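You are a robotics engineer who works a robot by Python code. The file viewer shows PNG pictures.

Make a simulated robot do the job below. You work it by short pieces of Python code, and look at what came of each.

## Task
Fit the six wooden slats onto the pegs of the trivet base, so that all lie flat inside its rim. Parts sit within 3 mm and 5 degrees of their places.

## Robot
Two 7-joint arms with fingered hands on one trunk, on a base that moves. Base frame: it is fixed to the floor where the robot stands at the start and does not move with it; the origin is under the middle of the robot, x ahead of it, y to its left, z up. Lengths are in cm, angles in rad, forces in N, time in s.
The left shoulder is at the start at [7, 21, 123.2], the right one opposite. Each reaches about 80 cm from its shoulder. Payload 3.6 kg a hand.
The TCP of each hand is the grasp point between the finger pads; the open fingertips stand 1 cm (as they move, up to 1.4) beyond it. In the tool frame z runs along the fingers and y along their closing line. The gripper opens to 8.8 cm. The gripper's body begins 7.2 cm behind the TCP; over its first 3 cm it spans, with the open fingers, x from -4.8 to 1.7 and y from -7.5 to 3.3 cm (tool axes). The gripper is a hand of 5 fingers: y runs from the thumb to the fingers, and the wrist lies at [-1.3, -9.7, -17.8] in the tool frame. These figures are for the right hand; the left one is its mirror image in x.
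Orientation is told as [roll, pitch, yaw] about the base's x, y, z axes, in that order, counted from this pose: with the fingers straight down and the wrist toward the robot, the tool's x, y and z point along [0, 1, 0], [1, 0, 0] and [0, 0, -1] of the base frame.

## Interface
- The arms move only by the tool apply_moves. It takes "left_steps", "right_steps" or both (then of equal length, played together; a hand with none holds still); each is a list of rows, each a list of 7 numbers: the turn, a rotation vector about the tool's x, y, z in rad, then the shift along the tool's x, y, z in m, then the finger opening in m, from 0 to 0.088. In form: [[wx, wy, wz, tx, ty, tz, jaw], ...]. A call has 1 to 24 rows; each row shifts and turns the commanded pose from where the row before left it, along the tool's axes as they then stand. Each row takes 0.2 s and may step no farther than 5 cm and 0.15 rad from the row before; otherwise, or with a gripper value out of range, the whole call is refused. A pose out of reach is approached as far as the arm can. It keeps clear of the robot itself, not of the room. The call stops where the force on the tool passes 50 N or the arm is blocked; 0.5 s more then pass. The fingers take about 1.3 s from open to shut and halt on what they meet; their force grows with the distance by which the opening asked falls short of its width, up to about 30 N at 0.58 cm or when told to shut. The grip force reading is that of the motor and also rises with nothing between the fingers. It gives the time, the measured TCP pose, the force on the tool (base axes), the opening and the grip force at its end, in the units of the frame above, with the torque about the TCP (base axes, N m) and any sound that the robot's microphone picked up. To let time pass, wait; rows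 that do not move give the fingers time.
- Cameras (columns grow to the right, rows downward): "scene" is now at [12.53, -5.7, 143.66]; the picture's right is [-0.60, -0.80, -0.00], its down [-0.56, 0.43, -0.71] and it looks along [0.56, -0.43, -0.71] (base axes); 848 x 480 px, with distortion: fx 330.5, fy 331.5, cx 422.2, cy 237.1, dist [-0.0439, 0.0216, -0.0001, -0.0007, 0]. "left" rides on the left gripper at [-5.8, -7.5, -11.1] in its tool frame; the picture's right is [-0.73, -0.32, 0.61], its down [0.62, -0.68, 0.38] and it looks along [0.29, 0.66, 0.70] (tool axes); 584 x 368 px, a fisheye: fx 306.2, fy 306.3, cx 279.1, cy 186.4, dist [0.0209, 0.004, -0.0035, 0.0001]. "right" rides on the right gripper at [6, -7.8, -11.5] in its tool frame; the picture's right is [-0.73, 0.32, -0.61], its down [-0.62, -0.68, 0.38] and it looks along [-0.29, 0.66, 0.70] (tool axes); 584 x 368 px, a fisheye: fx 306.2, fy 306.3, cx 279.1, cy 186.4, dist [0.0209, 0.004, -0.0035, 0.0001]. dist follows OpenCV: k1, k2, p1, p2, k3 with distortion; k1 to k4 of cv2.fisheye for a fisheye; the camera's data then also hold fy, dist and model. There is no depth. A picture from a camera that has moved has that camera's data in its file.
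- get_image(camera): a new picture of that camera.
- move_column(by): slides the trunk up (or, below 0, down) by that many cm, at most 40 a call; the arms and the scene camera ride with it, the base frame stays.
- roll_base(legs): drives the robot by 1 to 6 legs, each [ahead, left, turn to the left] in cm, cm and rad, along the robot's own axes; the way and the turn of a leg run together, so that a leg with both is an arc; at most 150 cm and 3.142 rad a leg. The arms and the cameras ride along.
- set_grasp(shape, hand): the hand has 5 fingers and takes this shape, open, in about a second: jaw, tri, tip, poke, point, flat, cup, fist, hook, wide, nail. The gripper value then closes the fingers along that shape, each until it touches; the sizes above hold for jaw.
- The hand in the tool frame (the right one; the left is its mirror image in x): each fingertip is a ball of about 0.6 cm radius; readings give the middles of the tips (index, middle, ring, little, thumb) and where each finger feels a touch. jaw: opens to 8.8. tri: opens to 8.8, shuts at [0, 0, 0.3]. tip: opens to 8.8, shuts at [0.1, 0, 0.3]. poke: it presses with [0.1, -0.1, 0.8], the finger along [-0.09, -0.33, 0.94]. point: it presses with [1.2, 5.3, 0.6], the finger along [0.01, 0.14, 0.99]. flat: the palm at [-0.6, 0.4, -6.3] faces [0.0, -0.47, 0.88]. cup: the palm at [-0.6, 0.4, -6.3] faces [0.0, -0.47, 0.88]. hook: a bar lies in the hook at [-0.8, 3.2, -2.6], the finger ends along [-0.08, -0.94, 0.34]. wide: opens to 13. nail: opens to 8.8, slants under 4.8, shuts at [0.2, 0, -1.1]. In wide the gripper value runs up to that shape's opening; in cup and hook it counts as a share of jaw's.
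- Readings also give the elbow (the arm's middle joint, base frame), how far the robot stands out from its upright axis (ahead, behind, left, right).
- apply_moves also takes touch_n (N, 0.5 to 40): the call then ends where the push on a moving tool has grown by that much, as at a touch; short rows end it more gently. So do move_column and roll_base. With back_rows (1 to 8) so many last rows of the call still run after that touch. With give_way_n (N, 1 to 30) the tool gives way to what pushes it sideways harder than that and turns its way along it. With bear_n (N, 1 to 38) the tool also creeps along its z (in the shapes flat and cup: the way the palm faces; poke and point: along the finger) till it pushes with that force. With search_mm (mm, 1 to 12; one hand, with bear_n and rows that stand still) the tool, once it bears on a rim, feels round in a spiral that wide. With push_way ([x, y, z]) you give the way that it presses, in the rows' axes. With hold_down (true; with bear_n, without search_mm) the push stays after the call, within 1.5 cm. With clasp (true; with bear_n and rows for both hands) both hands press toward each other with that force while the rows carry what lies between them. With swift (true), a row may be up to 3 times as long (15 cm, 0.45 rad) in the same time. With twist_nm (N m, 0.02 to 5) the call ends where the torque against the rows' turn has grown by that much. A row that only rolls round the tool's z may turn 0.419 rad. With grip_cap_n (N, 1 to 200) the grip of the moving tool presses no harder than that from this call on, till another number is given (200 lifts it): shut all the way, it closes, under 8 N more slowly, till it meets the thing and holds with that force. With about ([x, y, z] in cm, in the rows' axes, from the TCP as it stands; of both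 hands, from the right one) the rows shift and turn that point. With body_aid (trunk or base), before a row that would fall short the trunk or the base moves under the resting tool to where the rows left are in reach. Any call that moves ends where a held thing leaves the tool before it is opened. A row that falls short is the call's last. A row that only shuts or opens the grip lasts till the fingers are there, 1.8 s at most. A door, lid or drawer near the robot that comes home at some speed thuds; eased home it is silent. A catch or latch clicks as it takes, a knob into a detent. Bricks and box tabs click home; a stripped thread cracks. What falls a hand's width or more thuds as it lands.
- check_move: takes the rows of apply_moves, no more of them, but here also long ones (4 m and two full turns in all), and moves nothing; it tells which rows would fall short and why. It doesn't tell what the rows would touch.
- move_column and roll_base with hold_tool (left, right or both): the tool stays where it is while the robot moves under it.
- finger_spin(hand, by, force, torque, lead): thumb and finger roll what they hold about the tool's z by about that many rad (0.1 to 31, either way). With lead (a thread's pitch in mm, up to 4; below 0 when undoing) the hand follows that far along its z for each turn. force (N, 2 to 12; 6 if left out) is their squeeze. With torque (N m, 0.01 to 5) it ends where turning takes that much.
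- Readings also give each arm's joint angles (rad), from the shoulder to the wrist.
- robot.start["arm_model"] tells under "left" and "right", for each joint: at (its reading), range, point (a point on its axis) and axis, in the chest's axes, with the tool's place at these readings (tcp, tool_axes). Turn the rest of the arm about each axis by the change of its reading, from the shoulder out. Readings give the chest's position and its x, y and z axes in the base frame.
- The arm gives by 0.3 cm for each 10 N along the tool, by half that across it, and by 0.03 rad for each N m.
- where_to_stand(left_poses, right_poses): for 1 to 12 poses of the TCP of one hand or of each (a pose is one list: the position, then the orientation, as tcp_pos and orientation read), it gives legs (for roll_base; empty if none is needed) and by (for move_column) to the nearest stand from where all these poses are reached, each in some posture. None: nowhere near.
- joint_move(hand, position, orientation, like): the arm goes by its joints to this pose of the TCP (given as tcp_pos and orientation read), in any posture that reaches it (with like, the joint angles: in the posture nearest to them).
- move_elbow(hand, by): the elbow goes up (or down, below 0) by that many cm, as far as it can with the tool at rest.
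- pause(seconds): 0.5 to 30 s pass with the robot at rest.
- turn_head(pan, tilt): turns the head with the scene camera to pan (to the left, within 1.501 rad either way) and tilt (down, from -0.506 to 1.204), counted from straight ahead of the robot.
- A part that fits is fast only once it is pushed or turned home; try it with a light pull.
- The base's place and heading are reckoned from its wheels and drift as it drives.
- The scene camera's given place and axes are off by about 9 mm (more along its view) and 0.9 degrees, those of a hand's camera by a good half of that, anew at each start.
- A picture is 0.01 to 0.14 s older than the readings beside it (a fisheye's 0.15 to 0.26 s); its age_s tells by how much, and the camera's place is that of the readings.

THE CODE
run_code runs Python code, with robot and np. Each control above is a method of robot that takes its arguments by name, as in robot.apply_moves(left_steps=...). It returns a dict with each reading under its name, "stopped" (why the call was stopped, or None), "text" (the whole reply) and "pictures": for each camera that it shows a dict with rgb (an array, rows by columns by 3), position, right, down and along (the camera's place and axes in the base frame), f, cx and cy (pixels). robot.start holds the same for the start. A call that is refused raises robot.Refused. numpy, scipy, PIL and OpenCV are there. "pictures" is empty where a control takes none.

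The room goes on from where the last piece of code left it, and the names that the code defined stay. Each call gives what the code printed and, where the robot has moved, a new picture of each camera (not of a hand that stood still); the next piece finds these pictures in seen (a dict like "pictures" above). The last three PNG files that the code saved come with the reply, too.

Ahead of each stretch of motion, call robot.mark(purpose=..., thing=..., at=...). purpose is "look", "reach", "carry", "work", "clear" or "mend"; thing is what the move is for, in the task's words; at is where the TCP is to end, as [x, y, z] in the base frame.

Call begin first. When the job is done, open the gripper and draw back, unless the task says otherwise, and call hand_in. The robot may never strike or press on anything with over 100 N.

Request:
begin()

```text
The code runs in /workdir/runs/start0.
time: 0.0
left_tcp_pos: [56.6, -4.64, 118.38]
left_orientation: [0.002, 0.001, 0.001]
left_force: [0.5, -0.5, -1.1]
left_torque: [-0.02, -0.03, 0.0]
left_gripper_width: 8.78
left_grasp_force: 0.1
left_shape: jaw
left_fingertips: [[-0.48, 4.88, 0.19], [0.95, 4.97, 0.26], [2.28, 5.04, -0.06], [3.58, 4.75, -1.61], [-0.04, -5.07, 0.07]]
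left_joint angles: [1.955, 0.187, -1.66, 1.475, 1.325, -1.412, 1.321]
left_elbow: [35.62, 24.0, 134.46]
right_tcp_pos: [38.22, -45.24, 116.41]
right_orientation: [0.003, 0.001, -0.001]
right_force: [-0.3, -0.6, 0.8]
right_torque: [-0.04, -0.03, -0.06]
right_gripper_width: 8.75
right_grasp_force: 0.0
right_shape: jaw
right_fingertips: [[0.51, 4.91, 0.16], [-0.89, 5.01, 0.29], [-2.41, 5.06, -0.03], [-3.59, 4.79, -1.62], [0.01, -5.07, 0.13]]
right_joint angles: [-1.094, 1.319, 1.578, 2.098, 1.527, -1.414, 0.278]
right_elbow: [2.71, -51.32, 121.08]
trunk travel left (down, up): [-76.8, 17.2]
robot x, y, heading: [-0.06, -0.04, 0.001]
stands out: [63.0, 26.7, 29.8, 57.4]
chest position: [0.32, -0.25, 123.16]
chest axes: [[1.0, 0.0, -0.0022], [0.0, 1.0, 0.0017], [0.0022, -0.0017, 1.0]]
head pan, tilt: [-0.648, 0.784]
at 0 s; pictures: scene, right, left
```

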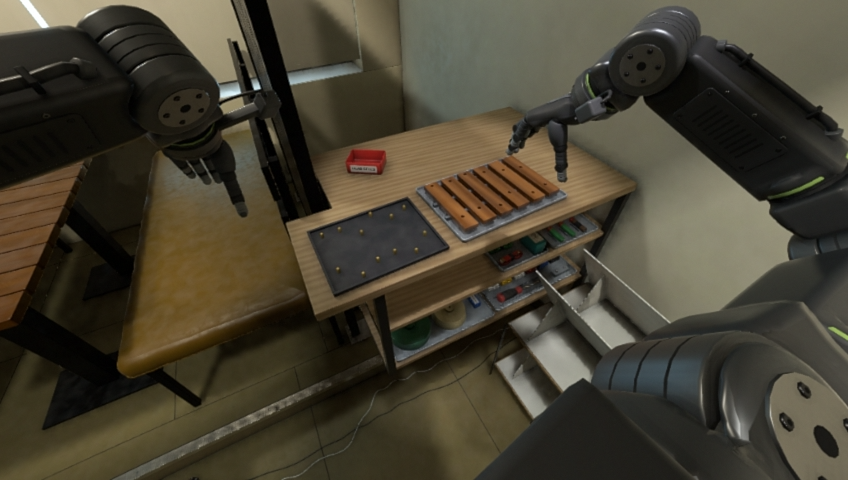

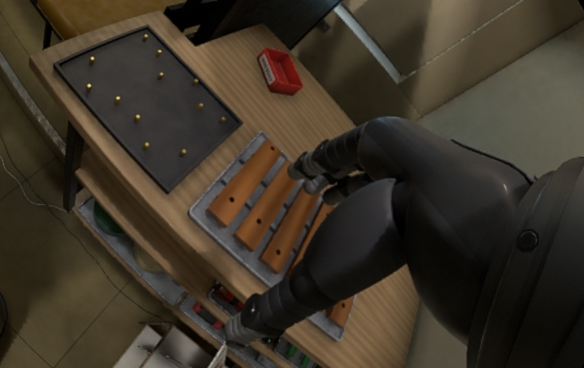

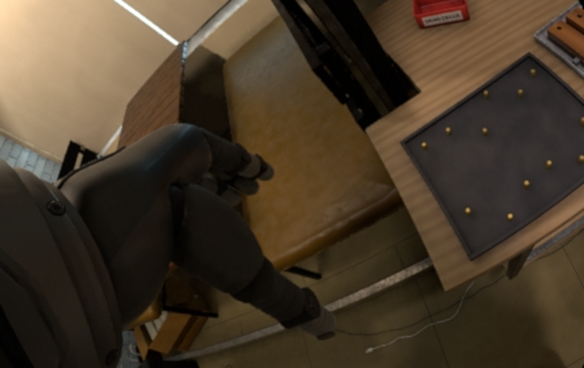

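```python
import numpy as np, cv2, pickle, os, time
from PIL import Image
print(robot.start.keys())
P0=robot.start['pictures']
for k,v in P0.items():
    print(k,{a:(b if a!='rgb' else b.shape) for a,b in v.items()})
print(robot.start['arm_model'])
def save(img,name,box=None,s=1):
    if box is not None:
        img=img[box[1]:box[3],box[0]:box[2]]
    img=cv2.resize(img,None,fx=s,fy=s,interpolation=cv2.INTER_CUBIC)
    Image.fromarray(img).save(name)
save(P0['scene']['rgb'],'a.png',(280,130,600,320),5)
save(P0['right']['rgb'],'b.png',(20,0,380,360),4)
save(P0['left']['rgb'],'c.png',(360,0,584,300),4)
print(os.getcwd())
```

```text
dict_keys(['stopped', 'text', 'time', 'left_tcp_pos', 'left_orientation', 'left_force', 'left_torque', 'left_gripper_width', 'left_grasp_force', 'left_shape', 'left_fingertips', 'left_joint angles', 'left_elbow', 'right_tcp_pos', 'right_orientation', 'right_force', 'right_torque', 'right_gripper_width', 'right_grasp_force', 'right_shape', 'right_fingertips', 'right_joint angles', 'right_elbow', 'trunk travel left (down, up)', 'robot x, y, heading', 'stands out', 'chest position', 'chest axes', 'head pan, tilt', 'pictures', 'arm_model'])
scene {'position': array([ 12.53,  -5.7 , 143.66]), 'right': array([-6.031e-01, -7.976e-01, -1.000e-04]), 'down': array([-0.565 ,  0.4273, -0.7058]), 'along': array([ 0.563 , -0.4257, -0.7084]), 'f': 330.5, 'cx': 422.2, 'cy': 237.1, 'fy': 331.5, 'dist': array([-0.0439,  0.0216, -0.0001, -0.0007,  0.    ]), 'model': 'radial', 'age_s': 0.041, 'rgb': (480, 848, 3)}
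right {'position': array([ 30.48, -39.35, 127.99]), 'right': array([ 0.3239, -0.7266,  0.6059]), 'down': array([-0.6813, -0.6235, -0.3834]), 'along': array([ 0.6563, -0.2887, -0.6971]), 'f': 306.2, 'cx': 279.1, 'cy': 186.4, 'fy': 306.3, 'dist': array([ 0.0209,  0.004 , -0.0035,  0.0001]), 'model': 'fisheye', 'age_s': 0.178, 'rgb': (368, 584, 3)}
left {'position': array([ 48.98, -10.48, 129.53]), 'right': array([-0.3233, -0.7257, -0.6074]), 'down': array([-0.682 ,  0.6235, -0.3821]), 'along': array([ 0.6561,  0.2907, -0.6964]), 'f': 306.2, 'cx': 279.1, 'cy': 186.4, 'fy': 306.3, 'dist': array([ 0.0209,  0.004 , -0.0035,  0.0001]), 'model': 'fisheye', 'age_s': 0.171, 'rgb': (368, 584, 3)}
{'left': {'at': [1.95512, 0.18623, -1.66033, 1.47515, 1.32401, -1.41162, 1.32069], 'range': [[-1.15192, 2.96706], [-0.40143, 2.56563], [-2.56563, 2.56563], [0.03491, 2.51327], [-2.86234, 2.86234], [-1.41372, 1.41372], [-3.00197, 3.00197]], 'point': [[6.73, 14.45, 0.0], [6.73, 21.24, -0.01], [15.11, 22.95, 3.4], [35.25, 24.09, 11.31], [40.54, 15.99, 12.61], [46.29, -2.95, 13.08], [49.61, -2.96, 8.7]], 'axis': [[0.0, -1.0, 0.0017], [-0.3769, 0.0016, 0.9263], [-0.9102, -0.1858, -0.3701], [0.3601, 0.0862, -0.9289], [-0.2905, 0.9566, -0.0238], [-0.7717, -0.249, -0.5852], [-0.6046, 0.002, 0.7965]], 'slides': [False, False, False, False, False, False, False], 'tcp': [56.04, -4.26, -4.67], 'tool_axes': [[0.0001, 1.0, -0.0025], [1.0, 0.0, 0.0035], [0.0035, -0.0025, -1.0]]}, 'right': {'at': [-1.09345, 1.3186, 1.5776, 2.09823, 1.52786, -1.41337, 0.27803], 'range': [[-1.15192, 2.96706], [-0.40143, 2.56563], [-2.56563, 2.56563], [0.03491, 2.51327], [-2.86234, 2.86234], [-1.41372, 1.41372], [-3.00197, 3.00197]], 'point': [[6.73, -14.02, 0.05], [6.73, -20.81, 0.07], [4.69, -29.73, -0.98], [2.43, -51.25,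 -2.09], [11.06, -51.51, 2.47], [27.91, -46.11, 11.35], [31.24, -46.12, 6.97]], 'axis': [[0.0, -1.0, 0.0017], [-0.4614, 0.0015, 0.8872], [-0.2214, -0.9686, -0.1134], [-0.4672, 0.0032, 0.8842], [0.8511, 0.2726, 0.4487], [0.2193, -0.9611, 0.1679], [0.6045, -0.0013, -0.7966]], 'slides': [False, False, False, False, False, False, False], 'tcp': [37.66, -44.88, -6.4], 'tool_axes': [[-0.0006, 1.0, -0.0021], [1.0, 0.0007, 0.0034], [0.0034, -0.0021, -1.0]]}}
/workdir/runs/start0
at 0 s; pictures: a.png, b.png, c.png
```

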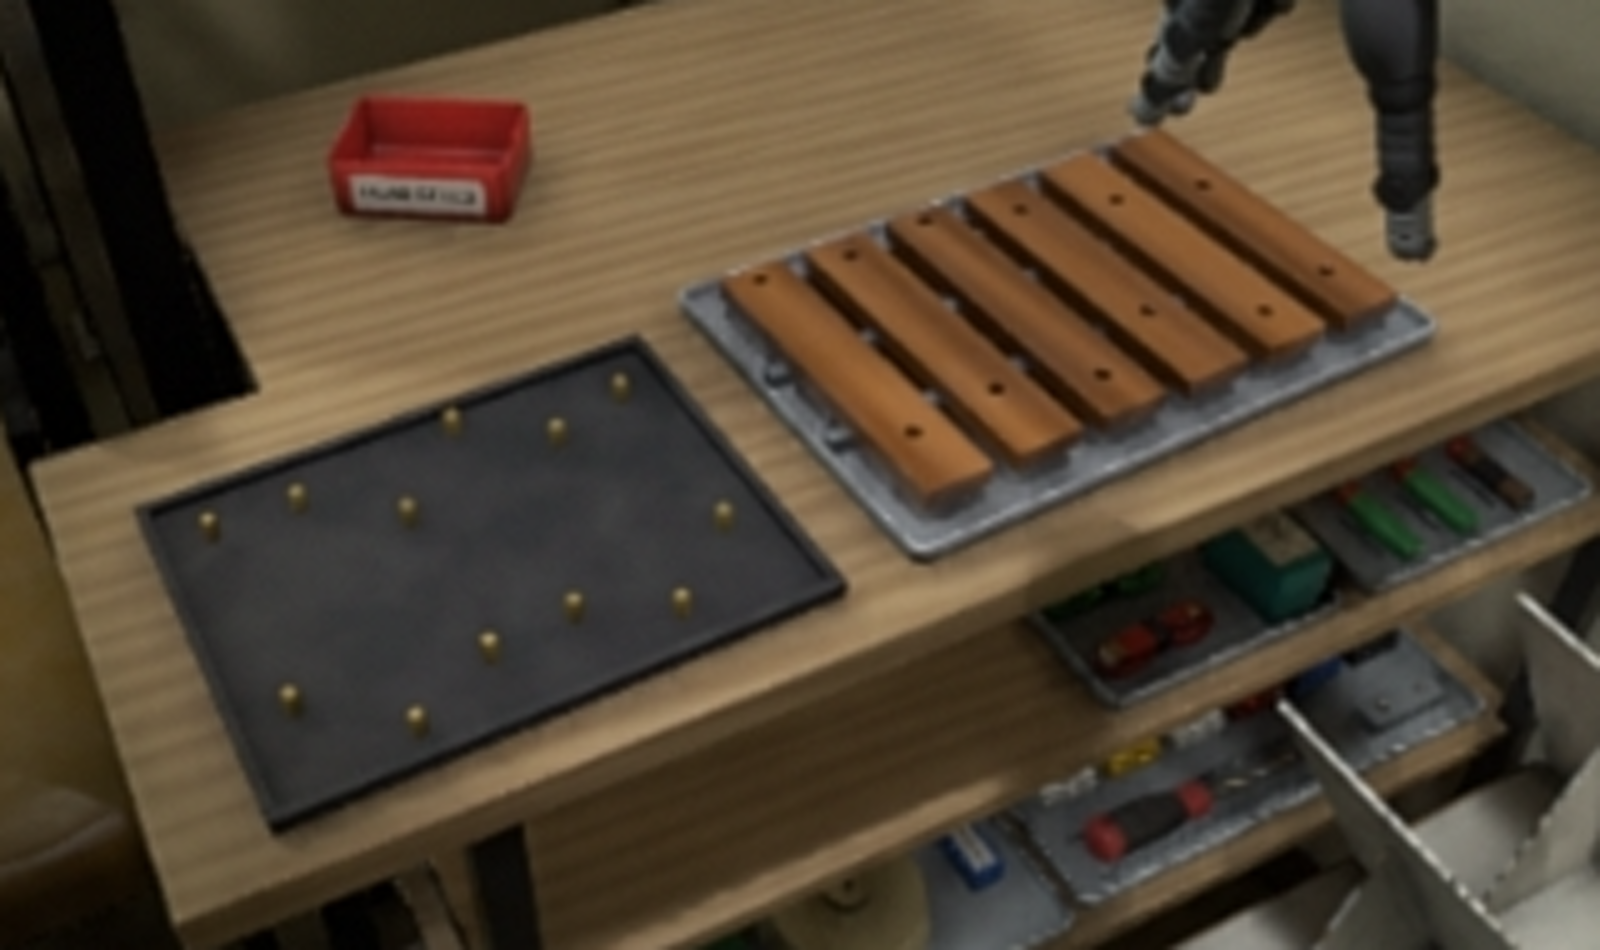

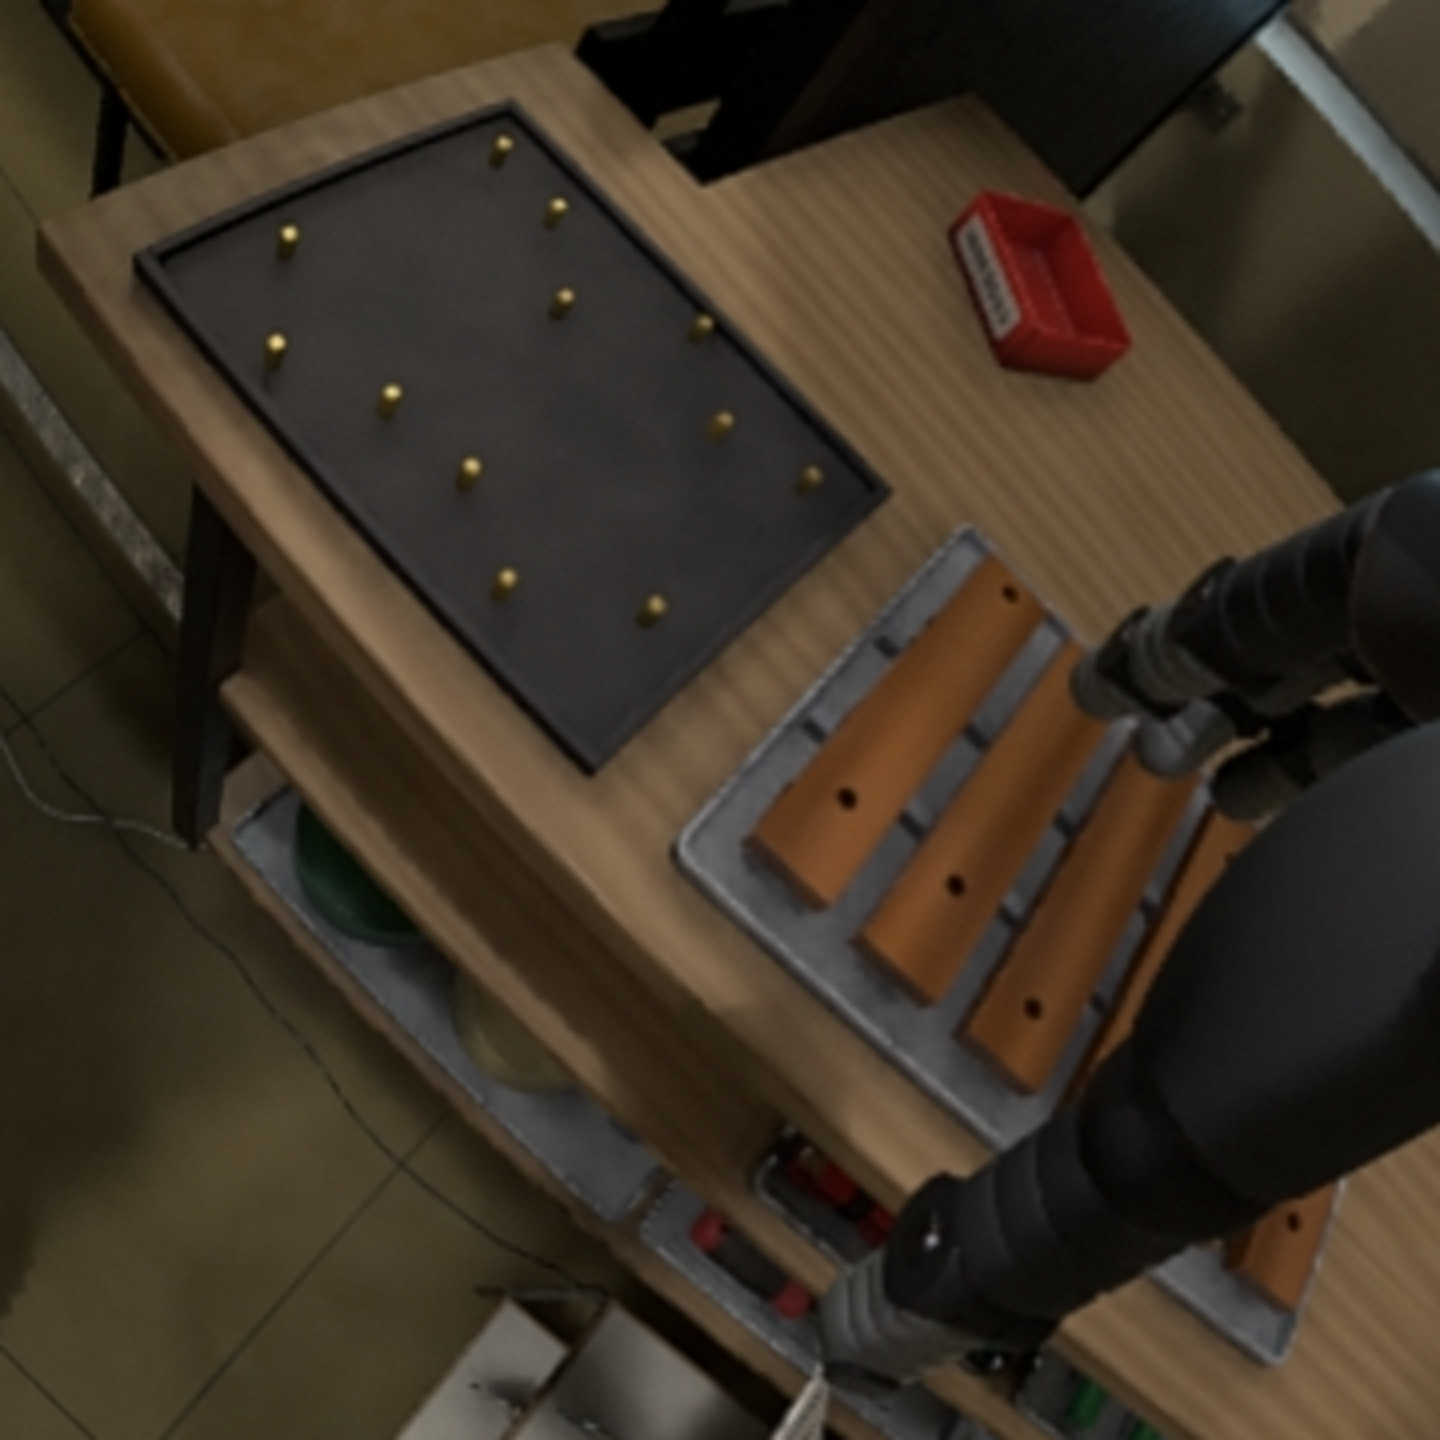

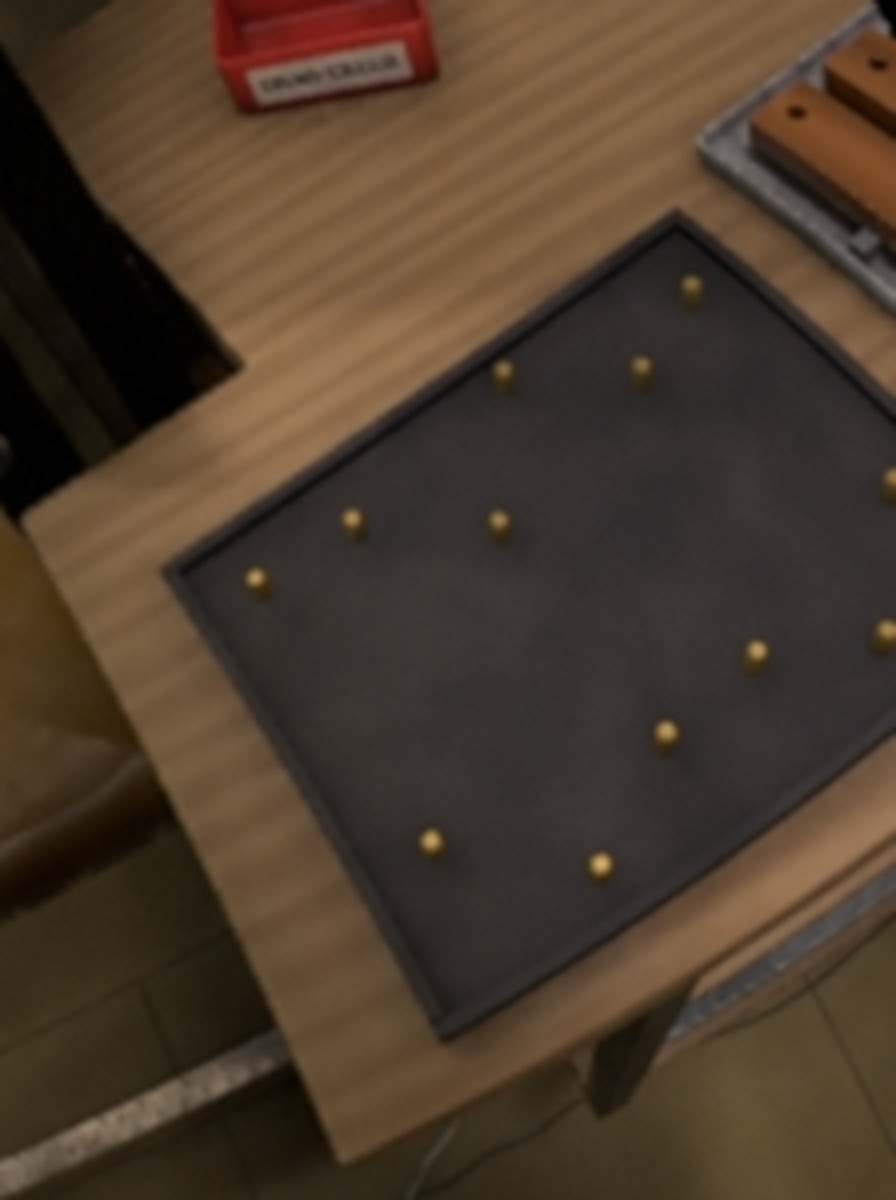

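```python
from scipy.spatial.transform import Rotation as Rot
from scipy.optimize import least_squares
def camR(c): 
    R=np.stack([c['right'],c['down'],c['along']],1)
    u,_,vt=np.linalg.svd(R); return u@vt
def Kof(c): return np.array([[c['f'],0,c['cx']],[0,c['fy'],c['cy']],[0,0,1.]])
def proj_c(c,Xc):
    x=Xc[:,0]/Xc[:,2]; y=Xc[:,1]/Xc[:,2]; d=c['dist']
    if c['model']=='fisheye':
        r=np.hypot(Xc[:,0],Xc[:,1]); th=np.arctan2(r,Xc[:,2])
        td=th*(1+d[0]*th**2+d[1]*th**4+d[2]*th**6+d[3]*th**8)
        xd=td*Xc[:,0]/np.maximum(r,1e-9); yd=td*Xc[:,1]/np.maximum(r,1e-9)
    else:
        r2=x*x+y*y; k=1+d[0]*r2+d[1]*r2**2+d[4]*r2**3
        xd=x*k+2*d[2]*x*y+d[3]*(r2+2*x*x); yd=y*k+d[2]*(r2+2*y*y)+2*d[3]*x*y
    return np.stack([c['f']*xd+c['cx'],c['fy']*yd+c['cy']],1)
def proj(c,X):
    X=np.atleast_2d(np.array(X,float)); return proj_c(c,(X-c['position'])@camR(c))
def rays(c,uv):
    uv=np.atleast_2d(np.array(uv,float)).reshape(-1,1,2)
    if c['model']=='fisheye': n=cv2.fisheye.undistortPoints(uv,Kof(c),np.array(c['dist'],float))
    else: n=cv2.undistortPoints(uv,Kof(c),np.array(c['dist'],float))
    n=n.reshape(-1,2); d=np.c_[n,np.ones(len(n))]@camR(c).T
    return d/np.linalg.norm(d,axis=1)[:,None]
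def onz(c,uv,z):
    d=rays(c,uv); return c['position']+d*((z-c['position'][2])/d[:,2])[:,None]
def tri(obs):
    A=np.zeros((3,3));b=np.zeros(3)
    for c,uv in obs:
        d=rays(c,uv)[0];M=np.eye(3)-np.outer(d,d);A+=M;b+=M@c['position']
    X=np.linalg.solve(A,b)
    return X,[np.round(proj(c,X)[0]-uv,1) for c,uv in obs]
def un(p,box,s): return (np.array(p,float)+0.5)/s-0.5+np.array(box[:2])
S=lambda p:un(p,(280,130),5); Rr=lambda p:un(p,(20,0),4); L=lambda p:un(p,(360,0),4)
pegS=[(209,520),(289,694),(296,492),(416,714),(407,506),(489,641),(452,417),(573,601),(556,427),(681,597),(620,382),(723,511)]
pegR=[(503,146),(289,236),(557,207),(276,344),(565,297),(392,393),(704,323),(471,467),(722,421),(507,578),(811,476),(654,606)]
pegL=[(256,578),(431,841),(352,519),(600,864),(499,521),(666,732),(504,371),(757,651),(641,366),(887,631),(692,286),None]
np.set_printoptions(suppress=True,precision=2,linewidth=160)
for a,b,c in zip(pegS,pegR,pegL):
    o=[(P0['scene'],S(a)),(P0['right'],Rr(b))]+([(P0['left'],L(c))] if c else [])
    print(*tri(o))
print('corners')
for a,b,c in [((137,510),(510,99),(165,570)),((637,337),(891,490),(677,208)),((846,585),(592,770),None),((275,826),(134,260),(444,1038))]:
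    o=[(P0['scene'],S(a)),(P0['right'],Rr(b))]+([(P0['left'],L(c))] if c else [])
    print(*tri(o))
print('holes')
for a,b in [((761,278),(1010,594)),((913,431),(847,798)),((995,387),(956,885)),((1102,374),(1033,1008)),((1326,271),(1293,1222))]:
    print(*tri([(P0['scene'],S(a)),(P0['right'],Rr(b))]))
print('table')
for a,b,c in [((30,467),(560,42),(22,520)),((180,925),(38,230),(343,1162))]:
    print(*tri([(P0['scene'],S(a)),(P0['right'],Rr(b)),(P0['left'],L(c))]))
```

```text
[ 72.74 -18.8   89.58] [array([-8.7, -2.6]), array([-0.1,  3.4]), array([9.9, 0.5])]
[ 60.94 -17.07  89.14] [array([-9., -2.]), array([0.7, 4.3]), array([9.6, 1.1])]
[ 72.13 -23.03  89.38] [array([-8.4, -2.4]), array([0.1, 3.9]), array([9.3, 0.4])]
[ 56.72 -20.89  88.95] [array([-9. , -1.5]), array([1.1, 5.1]), array([9.3, 0.9])]
[ 68.25 -26.91  89.11] [array([-8.5, -2.2]), array([0.2, 4.8]), array([8.8, 0.3])]
[ 58.55 -25.59  88.83] [array([-8.8, -1.7]), array([0.8, 5.7]), array([8.7, 0.6])]
[ 72.77 -31.98  89.05] [array([-8.4, -2.5]), array([0.1, 4.9]), array([8.5, 0.3])]
[ 58.44 -30.03  88.65] [array([-8.4, -1.7]), array([0.9, 6.1]), array([7.8, 0.7])]
[ 69.08 -35.92  88.74] [array([-8.1, -2.1]), array([0.7, 5.4]), array([7.8, 0.6])]
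[ 55.73 -34.16  88.47] [array([-8.2, -1.4]), array([1.1, 6.7]), array([7. , 0.5])]
[ 70.11 -40.57  88.67] [array([-7.9, -2. ]), array([0.5, 5.6]), array([7.1, 0.3])]
[ 56.15 -38.53  91.82] [array([-2.5, -3.9]), array([-4.2,  6.1])]
corners
[ 75.75 -16.47  89.44] [array([-8.4, -3.1]), array([-0.6,  3.2]), array([9.5, 0.6])]
[ 73.36 -43.9   88.2 ] [array([-7.7, -2.5]), array([0.3, 5.7]), array([6.7, 0.7])]
[ 49.97 -40.51  90.78] [array([-3.2, -3.6]), array([-3.7,  7.1])]
[ 55.63 -13.57  88.39] [array([-9.6, -1.9]), array([1.1, 4.5]), array([10. ,  1.7])]
holes
[ 66.2  -48.89  94.42] [array([-1.4, -3.7]), array([-4.3,  4.3])]
[ 54.01 -47.97  93.15] [array([-2.8, -3.8]), array([-4.2,  6.7])]
[ 53.79 -52.98  93.43] [array([-2.8, -3.7]), array([-4. ,  6.7])]
[ 51.66 -57.95  93.18] [array([-3.4, -3.7]), array([-3.7,  7.4])]
[ 50.87 -73.93  92.69] [array([-4.2, -3. ]), array([-2.2,  7.6])]
table
[ 83.35 -13.71  88.32] [array([-7.9, -3.4]), array([-1.1,  2.4]), array([8.9, 0.1])]
[54.5  -8.62 87.1 ] [array([-9.6, -1.7]), array([1.4, 3.7]), array([9.8, 2.1])]
at 0 s; pictures: none, as the robot has not moved
```

```python
def adj(c,p):
    # p: 3 shift (camera axes, cm), 3 rotvec (camera axes)
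    R=camR(c); c2=dict(c); R2=R@Rot.from_rotvec(p[3:6]).as_matrix()
    c2['position']=np.array(c['position'])+R@p[:3]; c2['right'],c2['down'],c2['along']=R2[:,0],R2[:,1],R2[:,2]
    return c2
obs=[];n=0
for a,b,c in zip(pegS,pegR,pegL):
    obs+= [('scene',n,S(a),0),('right',n,Rr(b),0)]+([('left',n,L(c),0)] if c else []); n+=1
for a,b,c in [((137,510),(510,99),(165,570)),((637,337),(891,490),(677,208)),((846,585),(592,770),None),((275,826),(134,260),(444,1038))]:
    obs+= [('scene',n,S(a),1),('right',n,Rr(b),1)]+([('left',n,L(c),1)] if c else []); n+=1
for a,b,c in [((761,278),(1010,594),(797,112)),((913,431),(847,798),None),((995,387),(956,885),None),((1102,374),(1033,1008),None),((1326,271),(1293,1222),None)]:
    obs+= [('scene',n,S(a),2),('right',n,Rr(b),2)]+([('left',n,L(c),2)] if c else []); n+=1
for a,b,c in [((30,467),(560,42),(22,520)),((258,390),(704,184),(243,368))]:
    obs+= [('scene',n,S(a),3),('right',n,Rr(b),3)]+([('left',n,L(c),3)] if c else []); n+=1
cams=['scene','right','left']
grp={o[1]:o[3] for o in obs}
X0=np.array([tri([(P0[o[0]],o[2]) for o in obs if o[1]==i])[0] for i in range(n)])
def res(v):
    cp={k:adj(P0[k],v[6*i:6*i+6]) for i,k in enumerate(cams)}
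    zz=v[18:22]; X=np.c_[v[22:].reshape(-1,2),[zz[grp[i]] for i in range(n)]]
    r=[(proj(cp[k],X[i])[0]-uv)/(0.3 if g in(0,2) else 0.8) for k,i,uv,g in obs]
    sg=np.array([.5,.5,.7,.009,.009,.009]+[.3,.3,.4,.005,.005,.005]*2)
    return np.r_[np.concatenate(r),v[:18]/sg]
v0=np.r_[np.zeros(18),[89,88,90,87],X0[:,:2].ravel()]
s=least_squares(res,v0); v=s.x
print(s.cost,v[:18].reshape(3,6)*[1,1,1,57.3,57.3,57.3],v[18:22]); print(v[22:].reshape(-1,2))
print(np.sqrt(np.diag(np.linalg.inv(s.jac.T@s.jac)))[18:26])
C0={k:adj(P0[k],v[6*i:6*i+6]) for i,k in enumerate(cams)}
def ortho(c,z,x0,x1,y0,y1,ppc=20,img=None):
    # up=+x, left=+y
    xs=np.arange(x1,x0,-1/ppc); ys=np.arange(y1,y0,-1/ppc)
    Y,X=np.meshgrid(ys,xs); uv=proj(c,np.c_[X.ravel(),Y.ravel(),np.full(X.size,z)]).astype(np.float32)
    return cv2.remap(c['rgb'] if img is None else img,uv[:,0].reshape(X.shape),uv[:,1].reshape(X.shape),cv2.INTER_CUBIC)
Image.fromarray(ortho(C0['scene'],v[20],40,85,-90,-5)).save('a.png')
Image.fromarray(ortho(C0['right'],v[20],40,85,-90,-5)).save('b.png')
```

```text
14.929701451675864 [[-1.11 -0.16 -0.87  0.36 -1.01 -0.11]
 [-0.03  0.09  0.36 -0.17 -0.03  0.09]
 [ 0.25 -0.02 -0.47 -0.13  0.12 -0.06]] [88.98 88.42 90.14 87.08]
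[[ 73.89 -18.26]
 [ 61.54 -16.58]
 [ 73.09 -22.58]
 [ 57.19 -20.44]
 [ 68.94 -26.48]
 [ 58.99 -25.15]
 [ 73.5  -31.57]
 [ 58.79 -29.57]
 [ 69.54 -35.45]
 [ 56.01 -33.65]
 [ 70.5  -40.06]
 [ 59.39 -38.57]
 [ 77.34 -15.87]
 [ 73.86 -43.44]
 [ 52.39 -40.57]
 [ 56.09 -13.07]
 [ 72.06 -50.55]
 [ 57.31 -48.85]
 [ 57.31 -54.45]
 [ 54.85 -59.68]
 [ 53.71 -76.29]
 [ 85.43 -12.95]
 [ 83.84 -25.16]]
[0.56 0.58 0.56 0.64 0.55 0.26 0.42 0.25]
at 0 s; pictures: a.png, b.png
```

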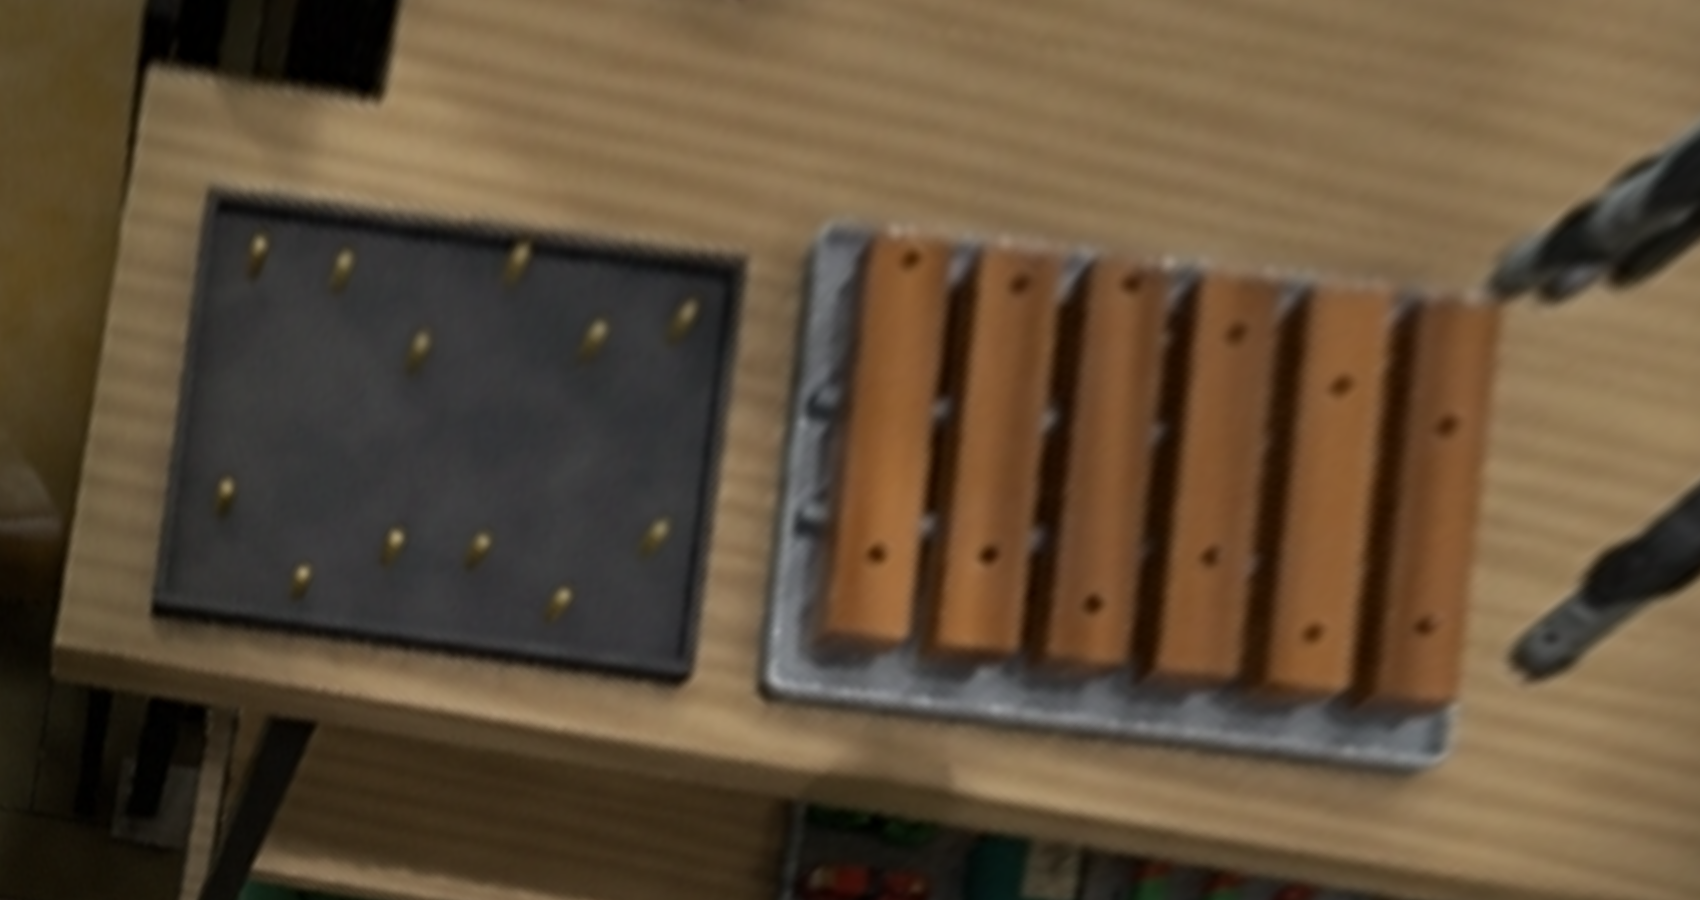

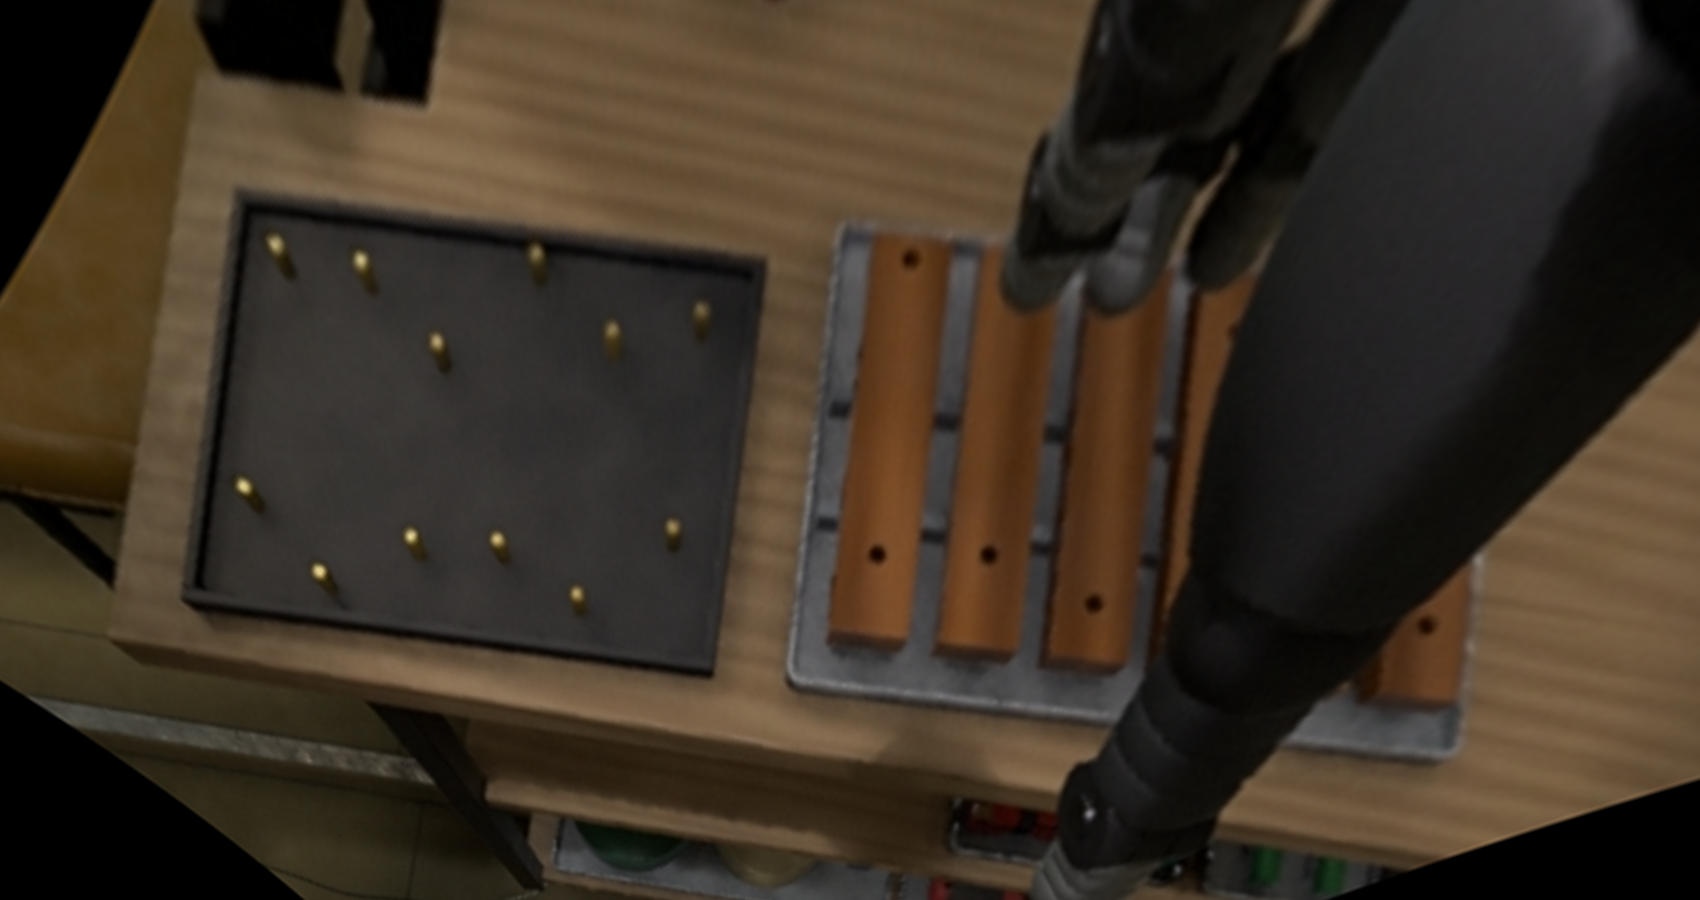

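```python
im=ortho(C0['scene'],0,-30,130,-150,60,6).copy()
for x in range(-20,130,20):
    cv2.line(im,(0,(130-x)*6),(im.shape[1],(130-x)*6),(0,255,255),1); cv2.putText(im,str(x),(2,(130-x)*6-2),0,0.5,(255,255,0),1)
for y in range(-140,60,20):
    cv2.line(im,((60-y)*6,0),((60-y)*6,im.shape[0]),(0,255,255),1); cv2.putText(im,str(y),((60-y)*6+2,14),0,0.5,(255,255,0),1)
Image.fromarray(im).save('a.png')
save(P0['scene']['rgb'],'b.png',(340,160,760,480),3.5)
AM=robot.start['arm_model']
def fk(side,q,pts=False):
    m=AM[side]; R=np.eye(3); t=np.zeros(3); Ps=[];As=[]
    for i in range(7):
        a=np.array(m['axis'][i]); a=a/np.linalg.norm(a); p=np.array(m['point'][i])
        Ps.append(R@p+t); As.append(R@a)
        Ri=Rot.from_rotvec(a*(q[i]-m['at'][i])).as_matrix()
        t=R@(p-Ri@p)+t; R=R@Ri
    T=R@np.array(m['tcp'])+t; Rt=R@np.array(m['tool_axes']).T
    return (T,Rt,np.array(Ps),np.array(As)) if pts else (T,Rt)
R0=np.array([[0,1,0],[1,0,0],[0,0,-1.]]).T
def ori2R(o): return Rot.from_euler('xyz',o).as_matrix()@R0
def R2ori(R): return Rot.from_matrix(R@R0.T).as_euler('xyz')
print(fk('right',robot.start['right_joint angles']))
print(robot.where_to_stand(right_poses=[[66,-17,90,0,0,1.44],[66,-17,90,0,0,-1.70],[61,-76,90,0,0,1.44],[61,-76,90,0,0,-1.70]]))
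```

```text
(array([ 37.66, -44.9 ,  -6.4 ]), array([[-0.,  1.,  0.],
       [ 1.,  0., -0.],
       [-0.,  0., -1.]]))
{'stopped': None, 'text': 'legs: [[30.0, -22.5, 0.0], [0.0, 0.0, 0.262]]\nby: -10.0', 'legs': [[30.0, -22.5, 0.0], [0.0, 0.0, 0.262]], 'by': -10.0, 'pictures': {}}
at 0 s; pictures: scene, a.png, b.png
```

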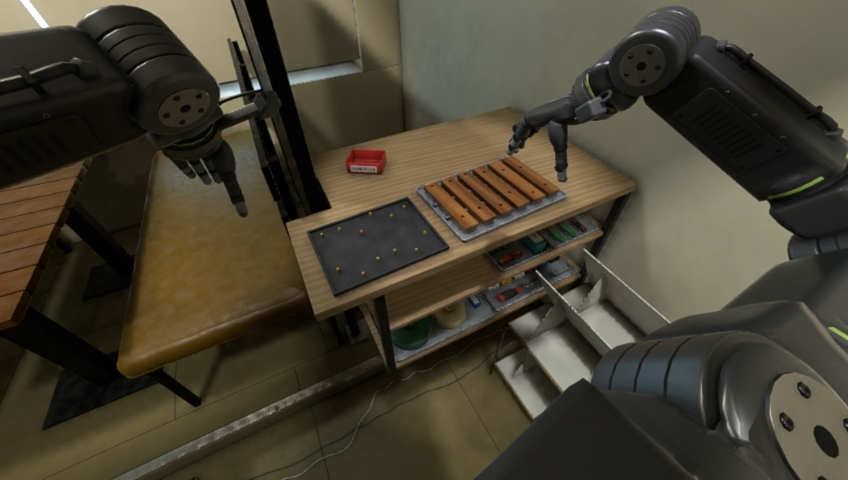

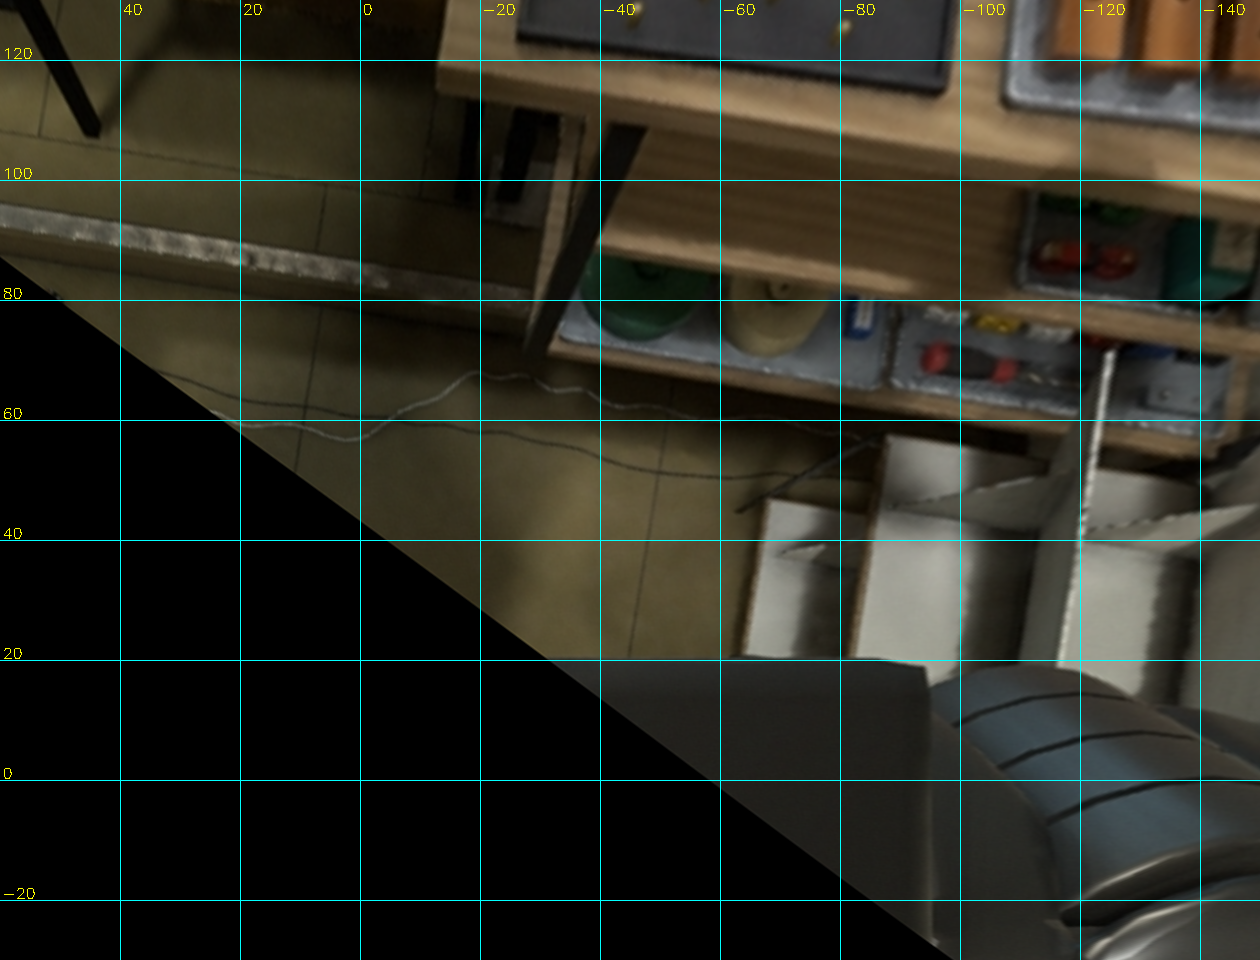

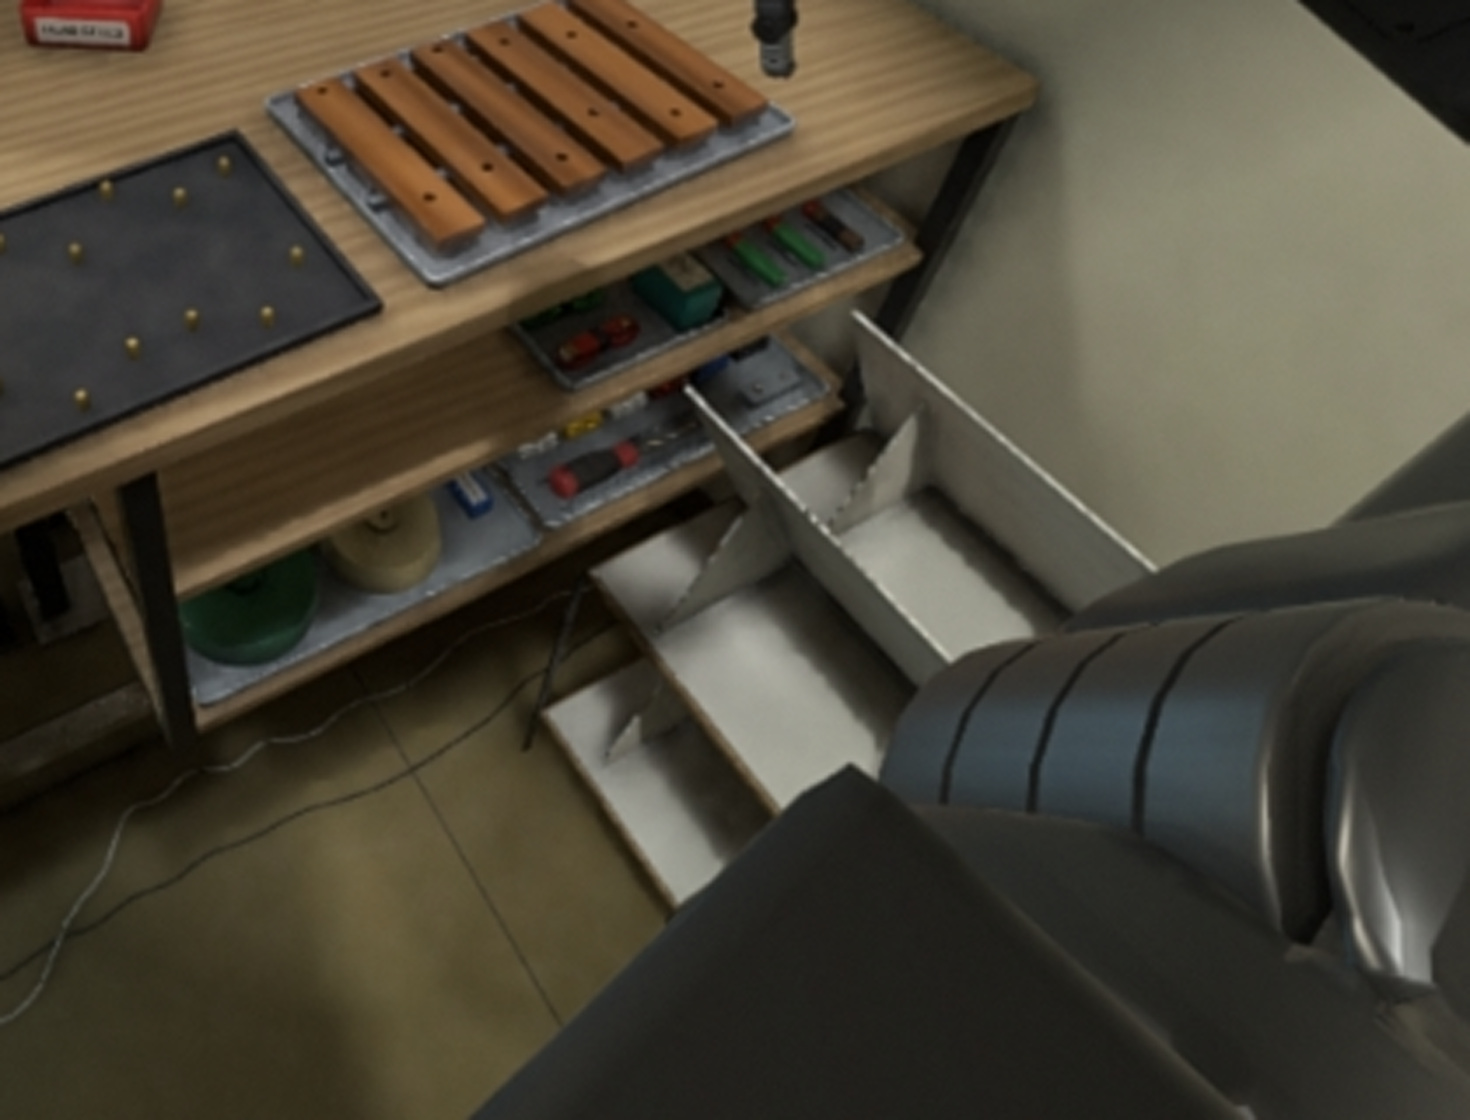

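```python
def mkfk(side):
    m=AM[side]; ax=np.array(m['axis'],float); ax/=np.linalg.norm(ax,axis=1)[:,None]; pt=np.array(m['point'],float); at=np.array(m['at'])
    Ks=[np.array([[0,-a[2],a[1]],[a[2],0,-a[0]],[-a[1],a[0],0]]) for a in ax]; K2=[k@k for k in Ks]
    tcp=np.array(m['tcp']); TA=np.array(m['tool_axes']).T; u,_,vt=np.linalg.svd(TA); TA=u@vt; I=np.eye(3)
    def f(q):
        R=I;t=np.zeros(3);Ps=np.zeros((7,3));As=np.zeros((7,3))
        for i in range(7):
            Ps[i]=R@pt[i]+t; As[i]=R@ax[i]; d=q[i]-at[i]
            Ri=I+np.sin(d)*Ks[i]+(1-np.cos(d))*K2[i]
            t=R@(pt[i]-Ri@pt[i])+t; R=R@Ri
        return R@tcp+t,R@TA,Ps,As
    return f
FK={s_:mkfk(s_) for s_ in('left','right')}
RNG=np.array(AM['right']['range'])
def ik(side,p,R,q0,mg=0.05,it=60):
    q=np.array(q0,float); lo=RNG[:,0]+mg; hi=RNG[:,1]-mg; q=np.clip(q,lo,hi)
    for k in range(it):
        T,Rt,Ps,As=FK[side](q)
        e=np.r_[(p-T)/25,cv2.Rodrigues(R@Rt.T)[0].ravel()]
        if np.linalg.norm(e)<1e-3: return q,0
        J=np.r_[np.cross(As,T-Ps).T/25,As.T]; w=np.ones(7)
        for _ in range(3):
            Jw=J*w; dq=w*(Jw.T@np.linalg.solve(Jw@Jw.T+2e-3*np.eye(6),e))
            bad=((q<=lo+1e-9)&(dq<0))|((q>=hi-1e-9)&(dq>0))
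            if not bad.any(): break
            w[bad]=0
        q=np.clip(q+dq*min(1,0.4/max(np.abs(dq).max(),1e-9)),lo,hi)
    return q,np.linalg.norm(e)
qs=np.array(robot.start['right_joint angles'])
rng=np.random.default_rng(0)
seeds=[qs,[0.3,0.5,1,1.2,1,-1,0],[0.5,0.3,0.3,1,0,-0.5,0],[0,0.8,1.2,1,2,-1,-1],[0,0.8,1.2,1,0.5,-1,1]]
def reach(p,yaw):
    R=ori2R([0,0,yaw])
    for s_ in seeds:
        q,e=ik('right',np.array(p,float),R,s_,it=35)
        if e==0: return q
    return None
t0=time.time()
for dz in(-30,-40,-48):
  for yaw in (1.44,-1.70):
    print('dz',dz,'yaw',yaw)
    for x in (65,60,55,50,45,40,35,30):
        print(x,''.join('#' if reach([x,y,dz],yaw) is not None else '.' for y in range(20,-71,-5)))
print('cols y=20..-70',time.time()-t0)
```

```text
dz -30 yaw 1.44
65 .....###...........
60 ..#########........
55 #############......
50 ##############.....
45 ###############....
40 ###############....
35 ################...
30 ##############.#...
dz -30 yaw -1.7
65 .........###.......
60 ..........######...
55 ............#####..
50 .............######
45 ...........########
40 ...........########
35 ............#######
30 .............######
dz -40 yaw 1.44
65 ...................
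60 ...#######.........
55 .###########.......
50 ##############.....
45 ###############....
40 ###############....
35 ################...
30 ################...
dz -40 yaw -1.7
65 ...................
60 ..........####.....
55 ...........#####...
50 ............######.
45 ............#######
40 .............######
35 .............######
30 ..............#####
dz -48 yaw 1.44
65 ...................
60 ...................
55 ...########........
50 .###########.......
45 ##############.....
40 ###############....
35 ###############....
30 ################...
dz -48 yaw -1.7
65 ...................
60 ...................
55 .........#####.....
50 ..........######...
45 ...........#######.
40 ............#######
35 ............#######
30 ............#######
cols y=20..-70 38.12527084350586
at 0 s; pictures: none, as the robot has not moved
```

```python
np.set_printoptions(suppress=True,precision=3,linewidth=170)
for sd in('right','left'):
    T,Rt,Ps,As=FK[sd](np.zeros(7)); print(T,Rt,Ps,As,sep='\n')
import scipy; print(scipy.__version__)
```

```text
[  3.936 -19.682 -79.772]
[[-0.     0.8   -0.6  ]
 [ 1.    -0.001 -0.001]
 [-0.002 -0.6   -0.8  ]]
[[  6.73  -14.02    0.05 ]
 [  6.722 -20.81    0.065]
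 [  6.747 -20.822  -9.145]
 [  9.707 -20.864 -30.608]
 [  6.816 -20.878 -39.935]
 [  6.856 -20.907 -59.732]
 [  6.872 -20.921 -65.234]]
[[ 0.    -1.     0.002]
 [-1.    -0.    -0.002]
 [ 0.002 -0.002 -1.   ]
 [ 0.    -1.     0.002]
 [ 0.002 -0.002 -1.   ]
 [ 0.    -1.     0.002]
 [ 0.002 -0.002 -1.   ]]
[  3.94   19.829 -79.846]
[[-0.     0.8   -0.6  ]
 [ 1.    -0.001 -0.001]
 [-0.002 -0.6   -0.8  ]]
[[  6.73   14.45    0.   ]
 [  6.731  21.24   -0.012]
 [  6.754  21.224  -9.22 ]
 [  9.712  21.185 -30.684]
 [  6.817  21.17  -40.007]
 [  6.861  21.133 -59.806]
 [  6.871  21.121 -65.302]]
[[ 0.    -1.     0.002]
 [ 1.     0.     0.002]
 [-0.002  0.002  1.   ]
 [ 0.    -1.     0.002]
 [-0.002  0.002  1.   ]
 [ 0.    -1.     0.002]
 [-0.002  0.002  1.   ]]
1.16.1
at 0 s; pictures: none, as the robot has not moved
```

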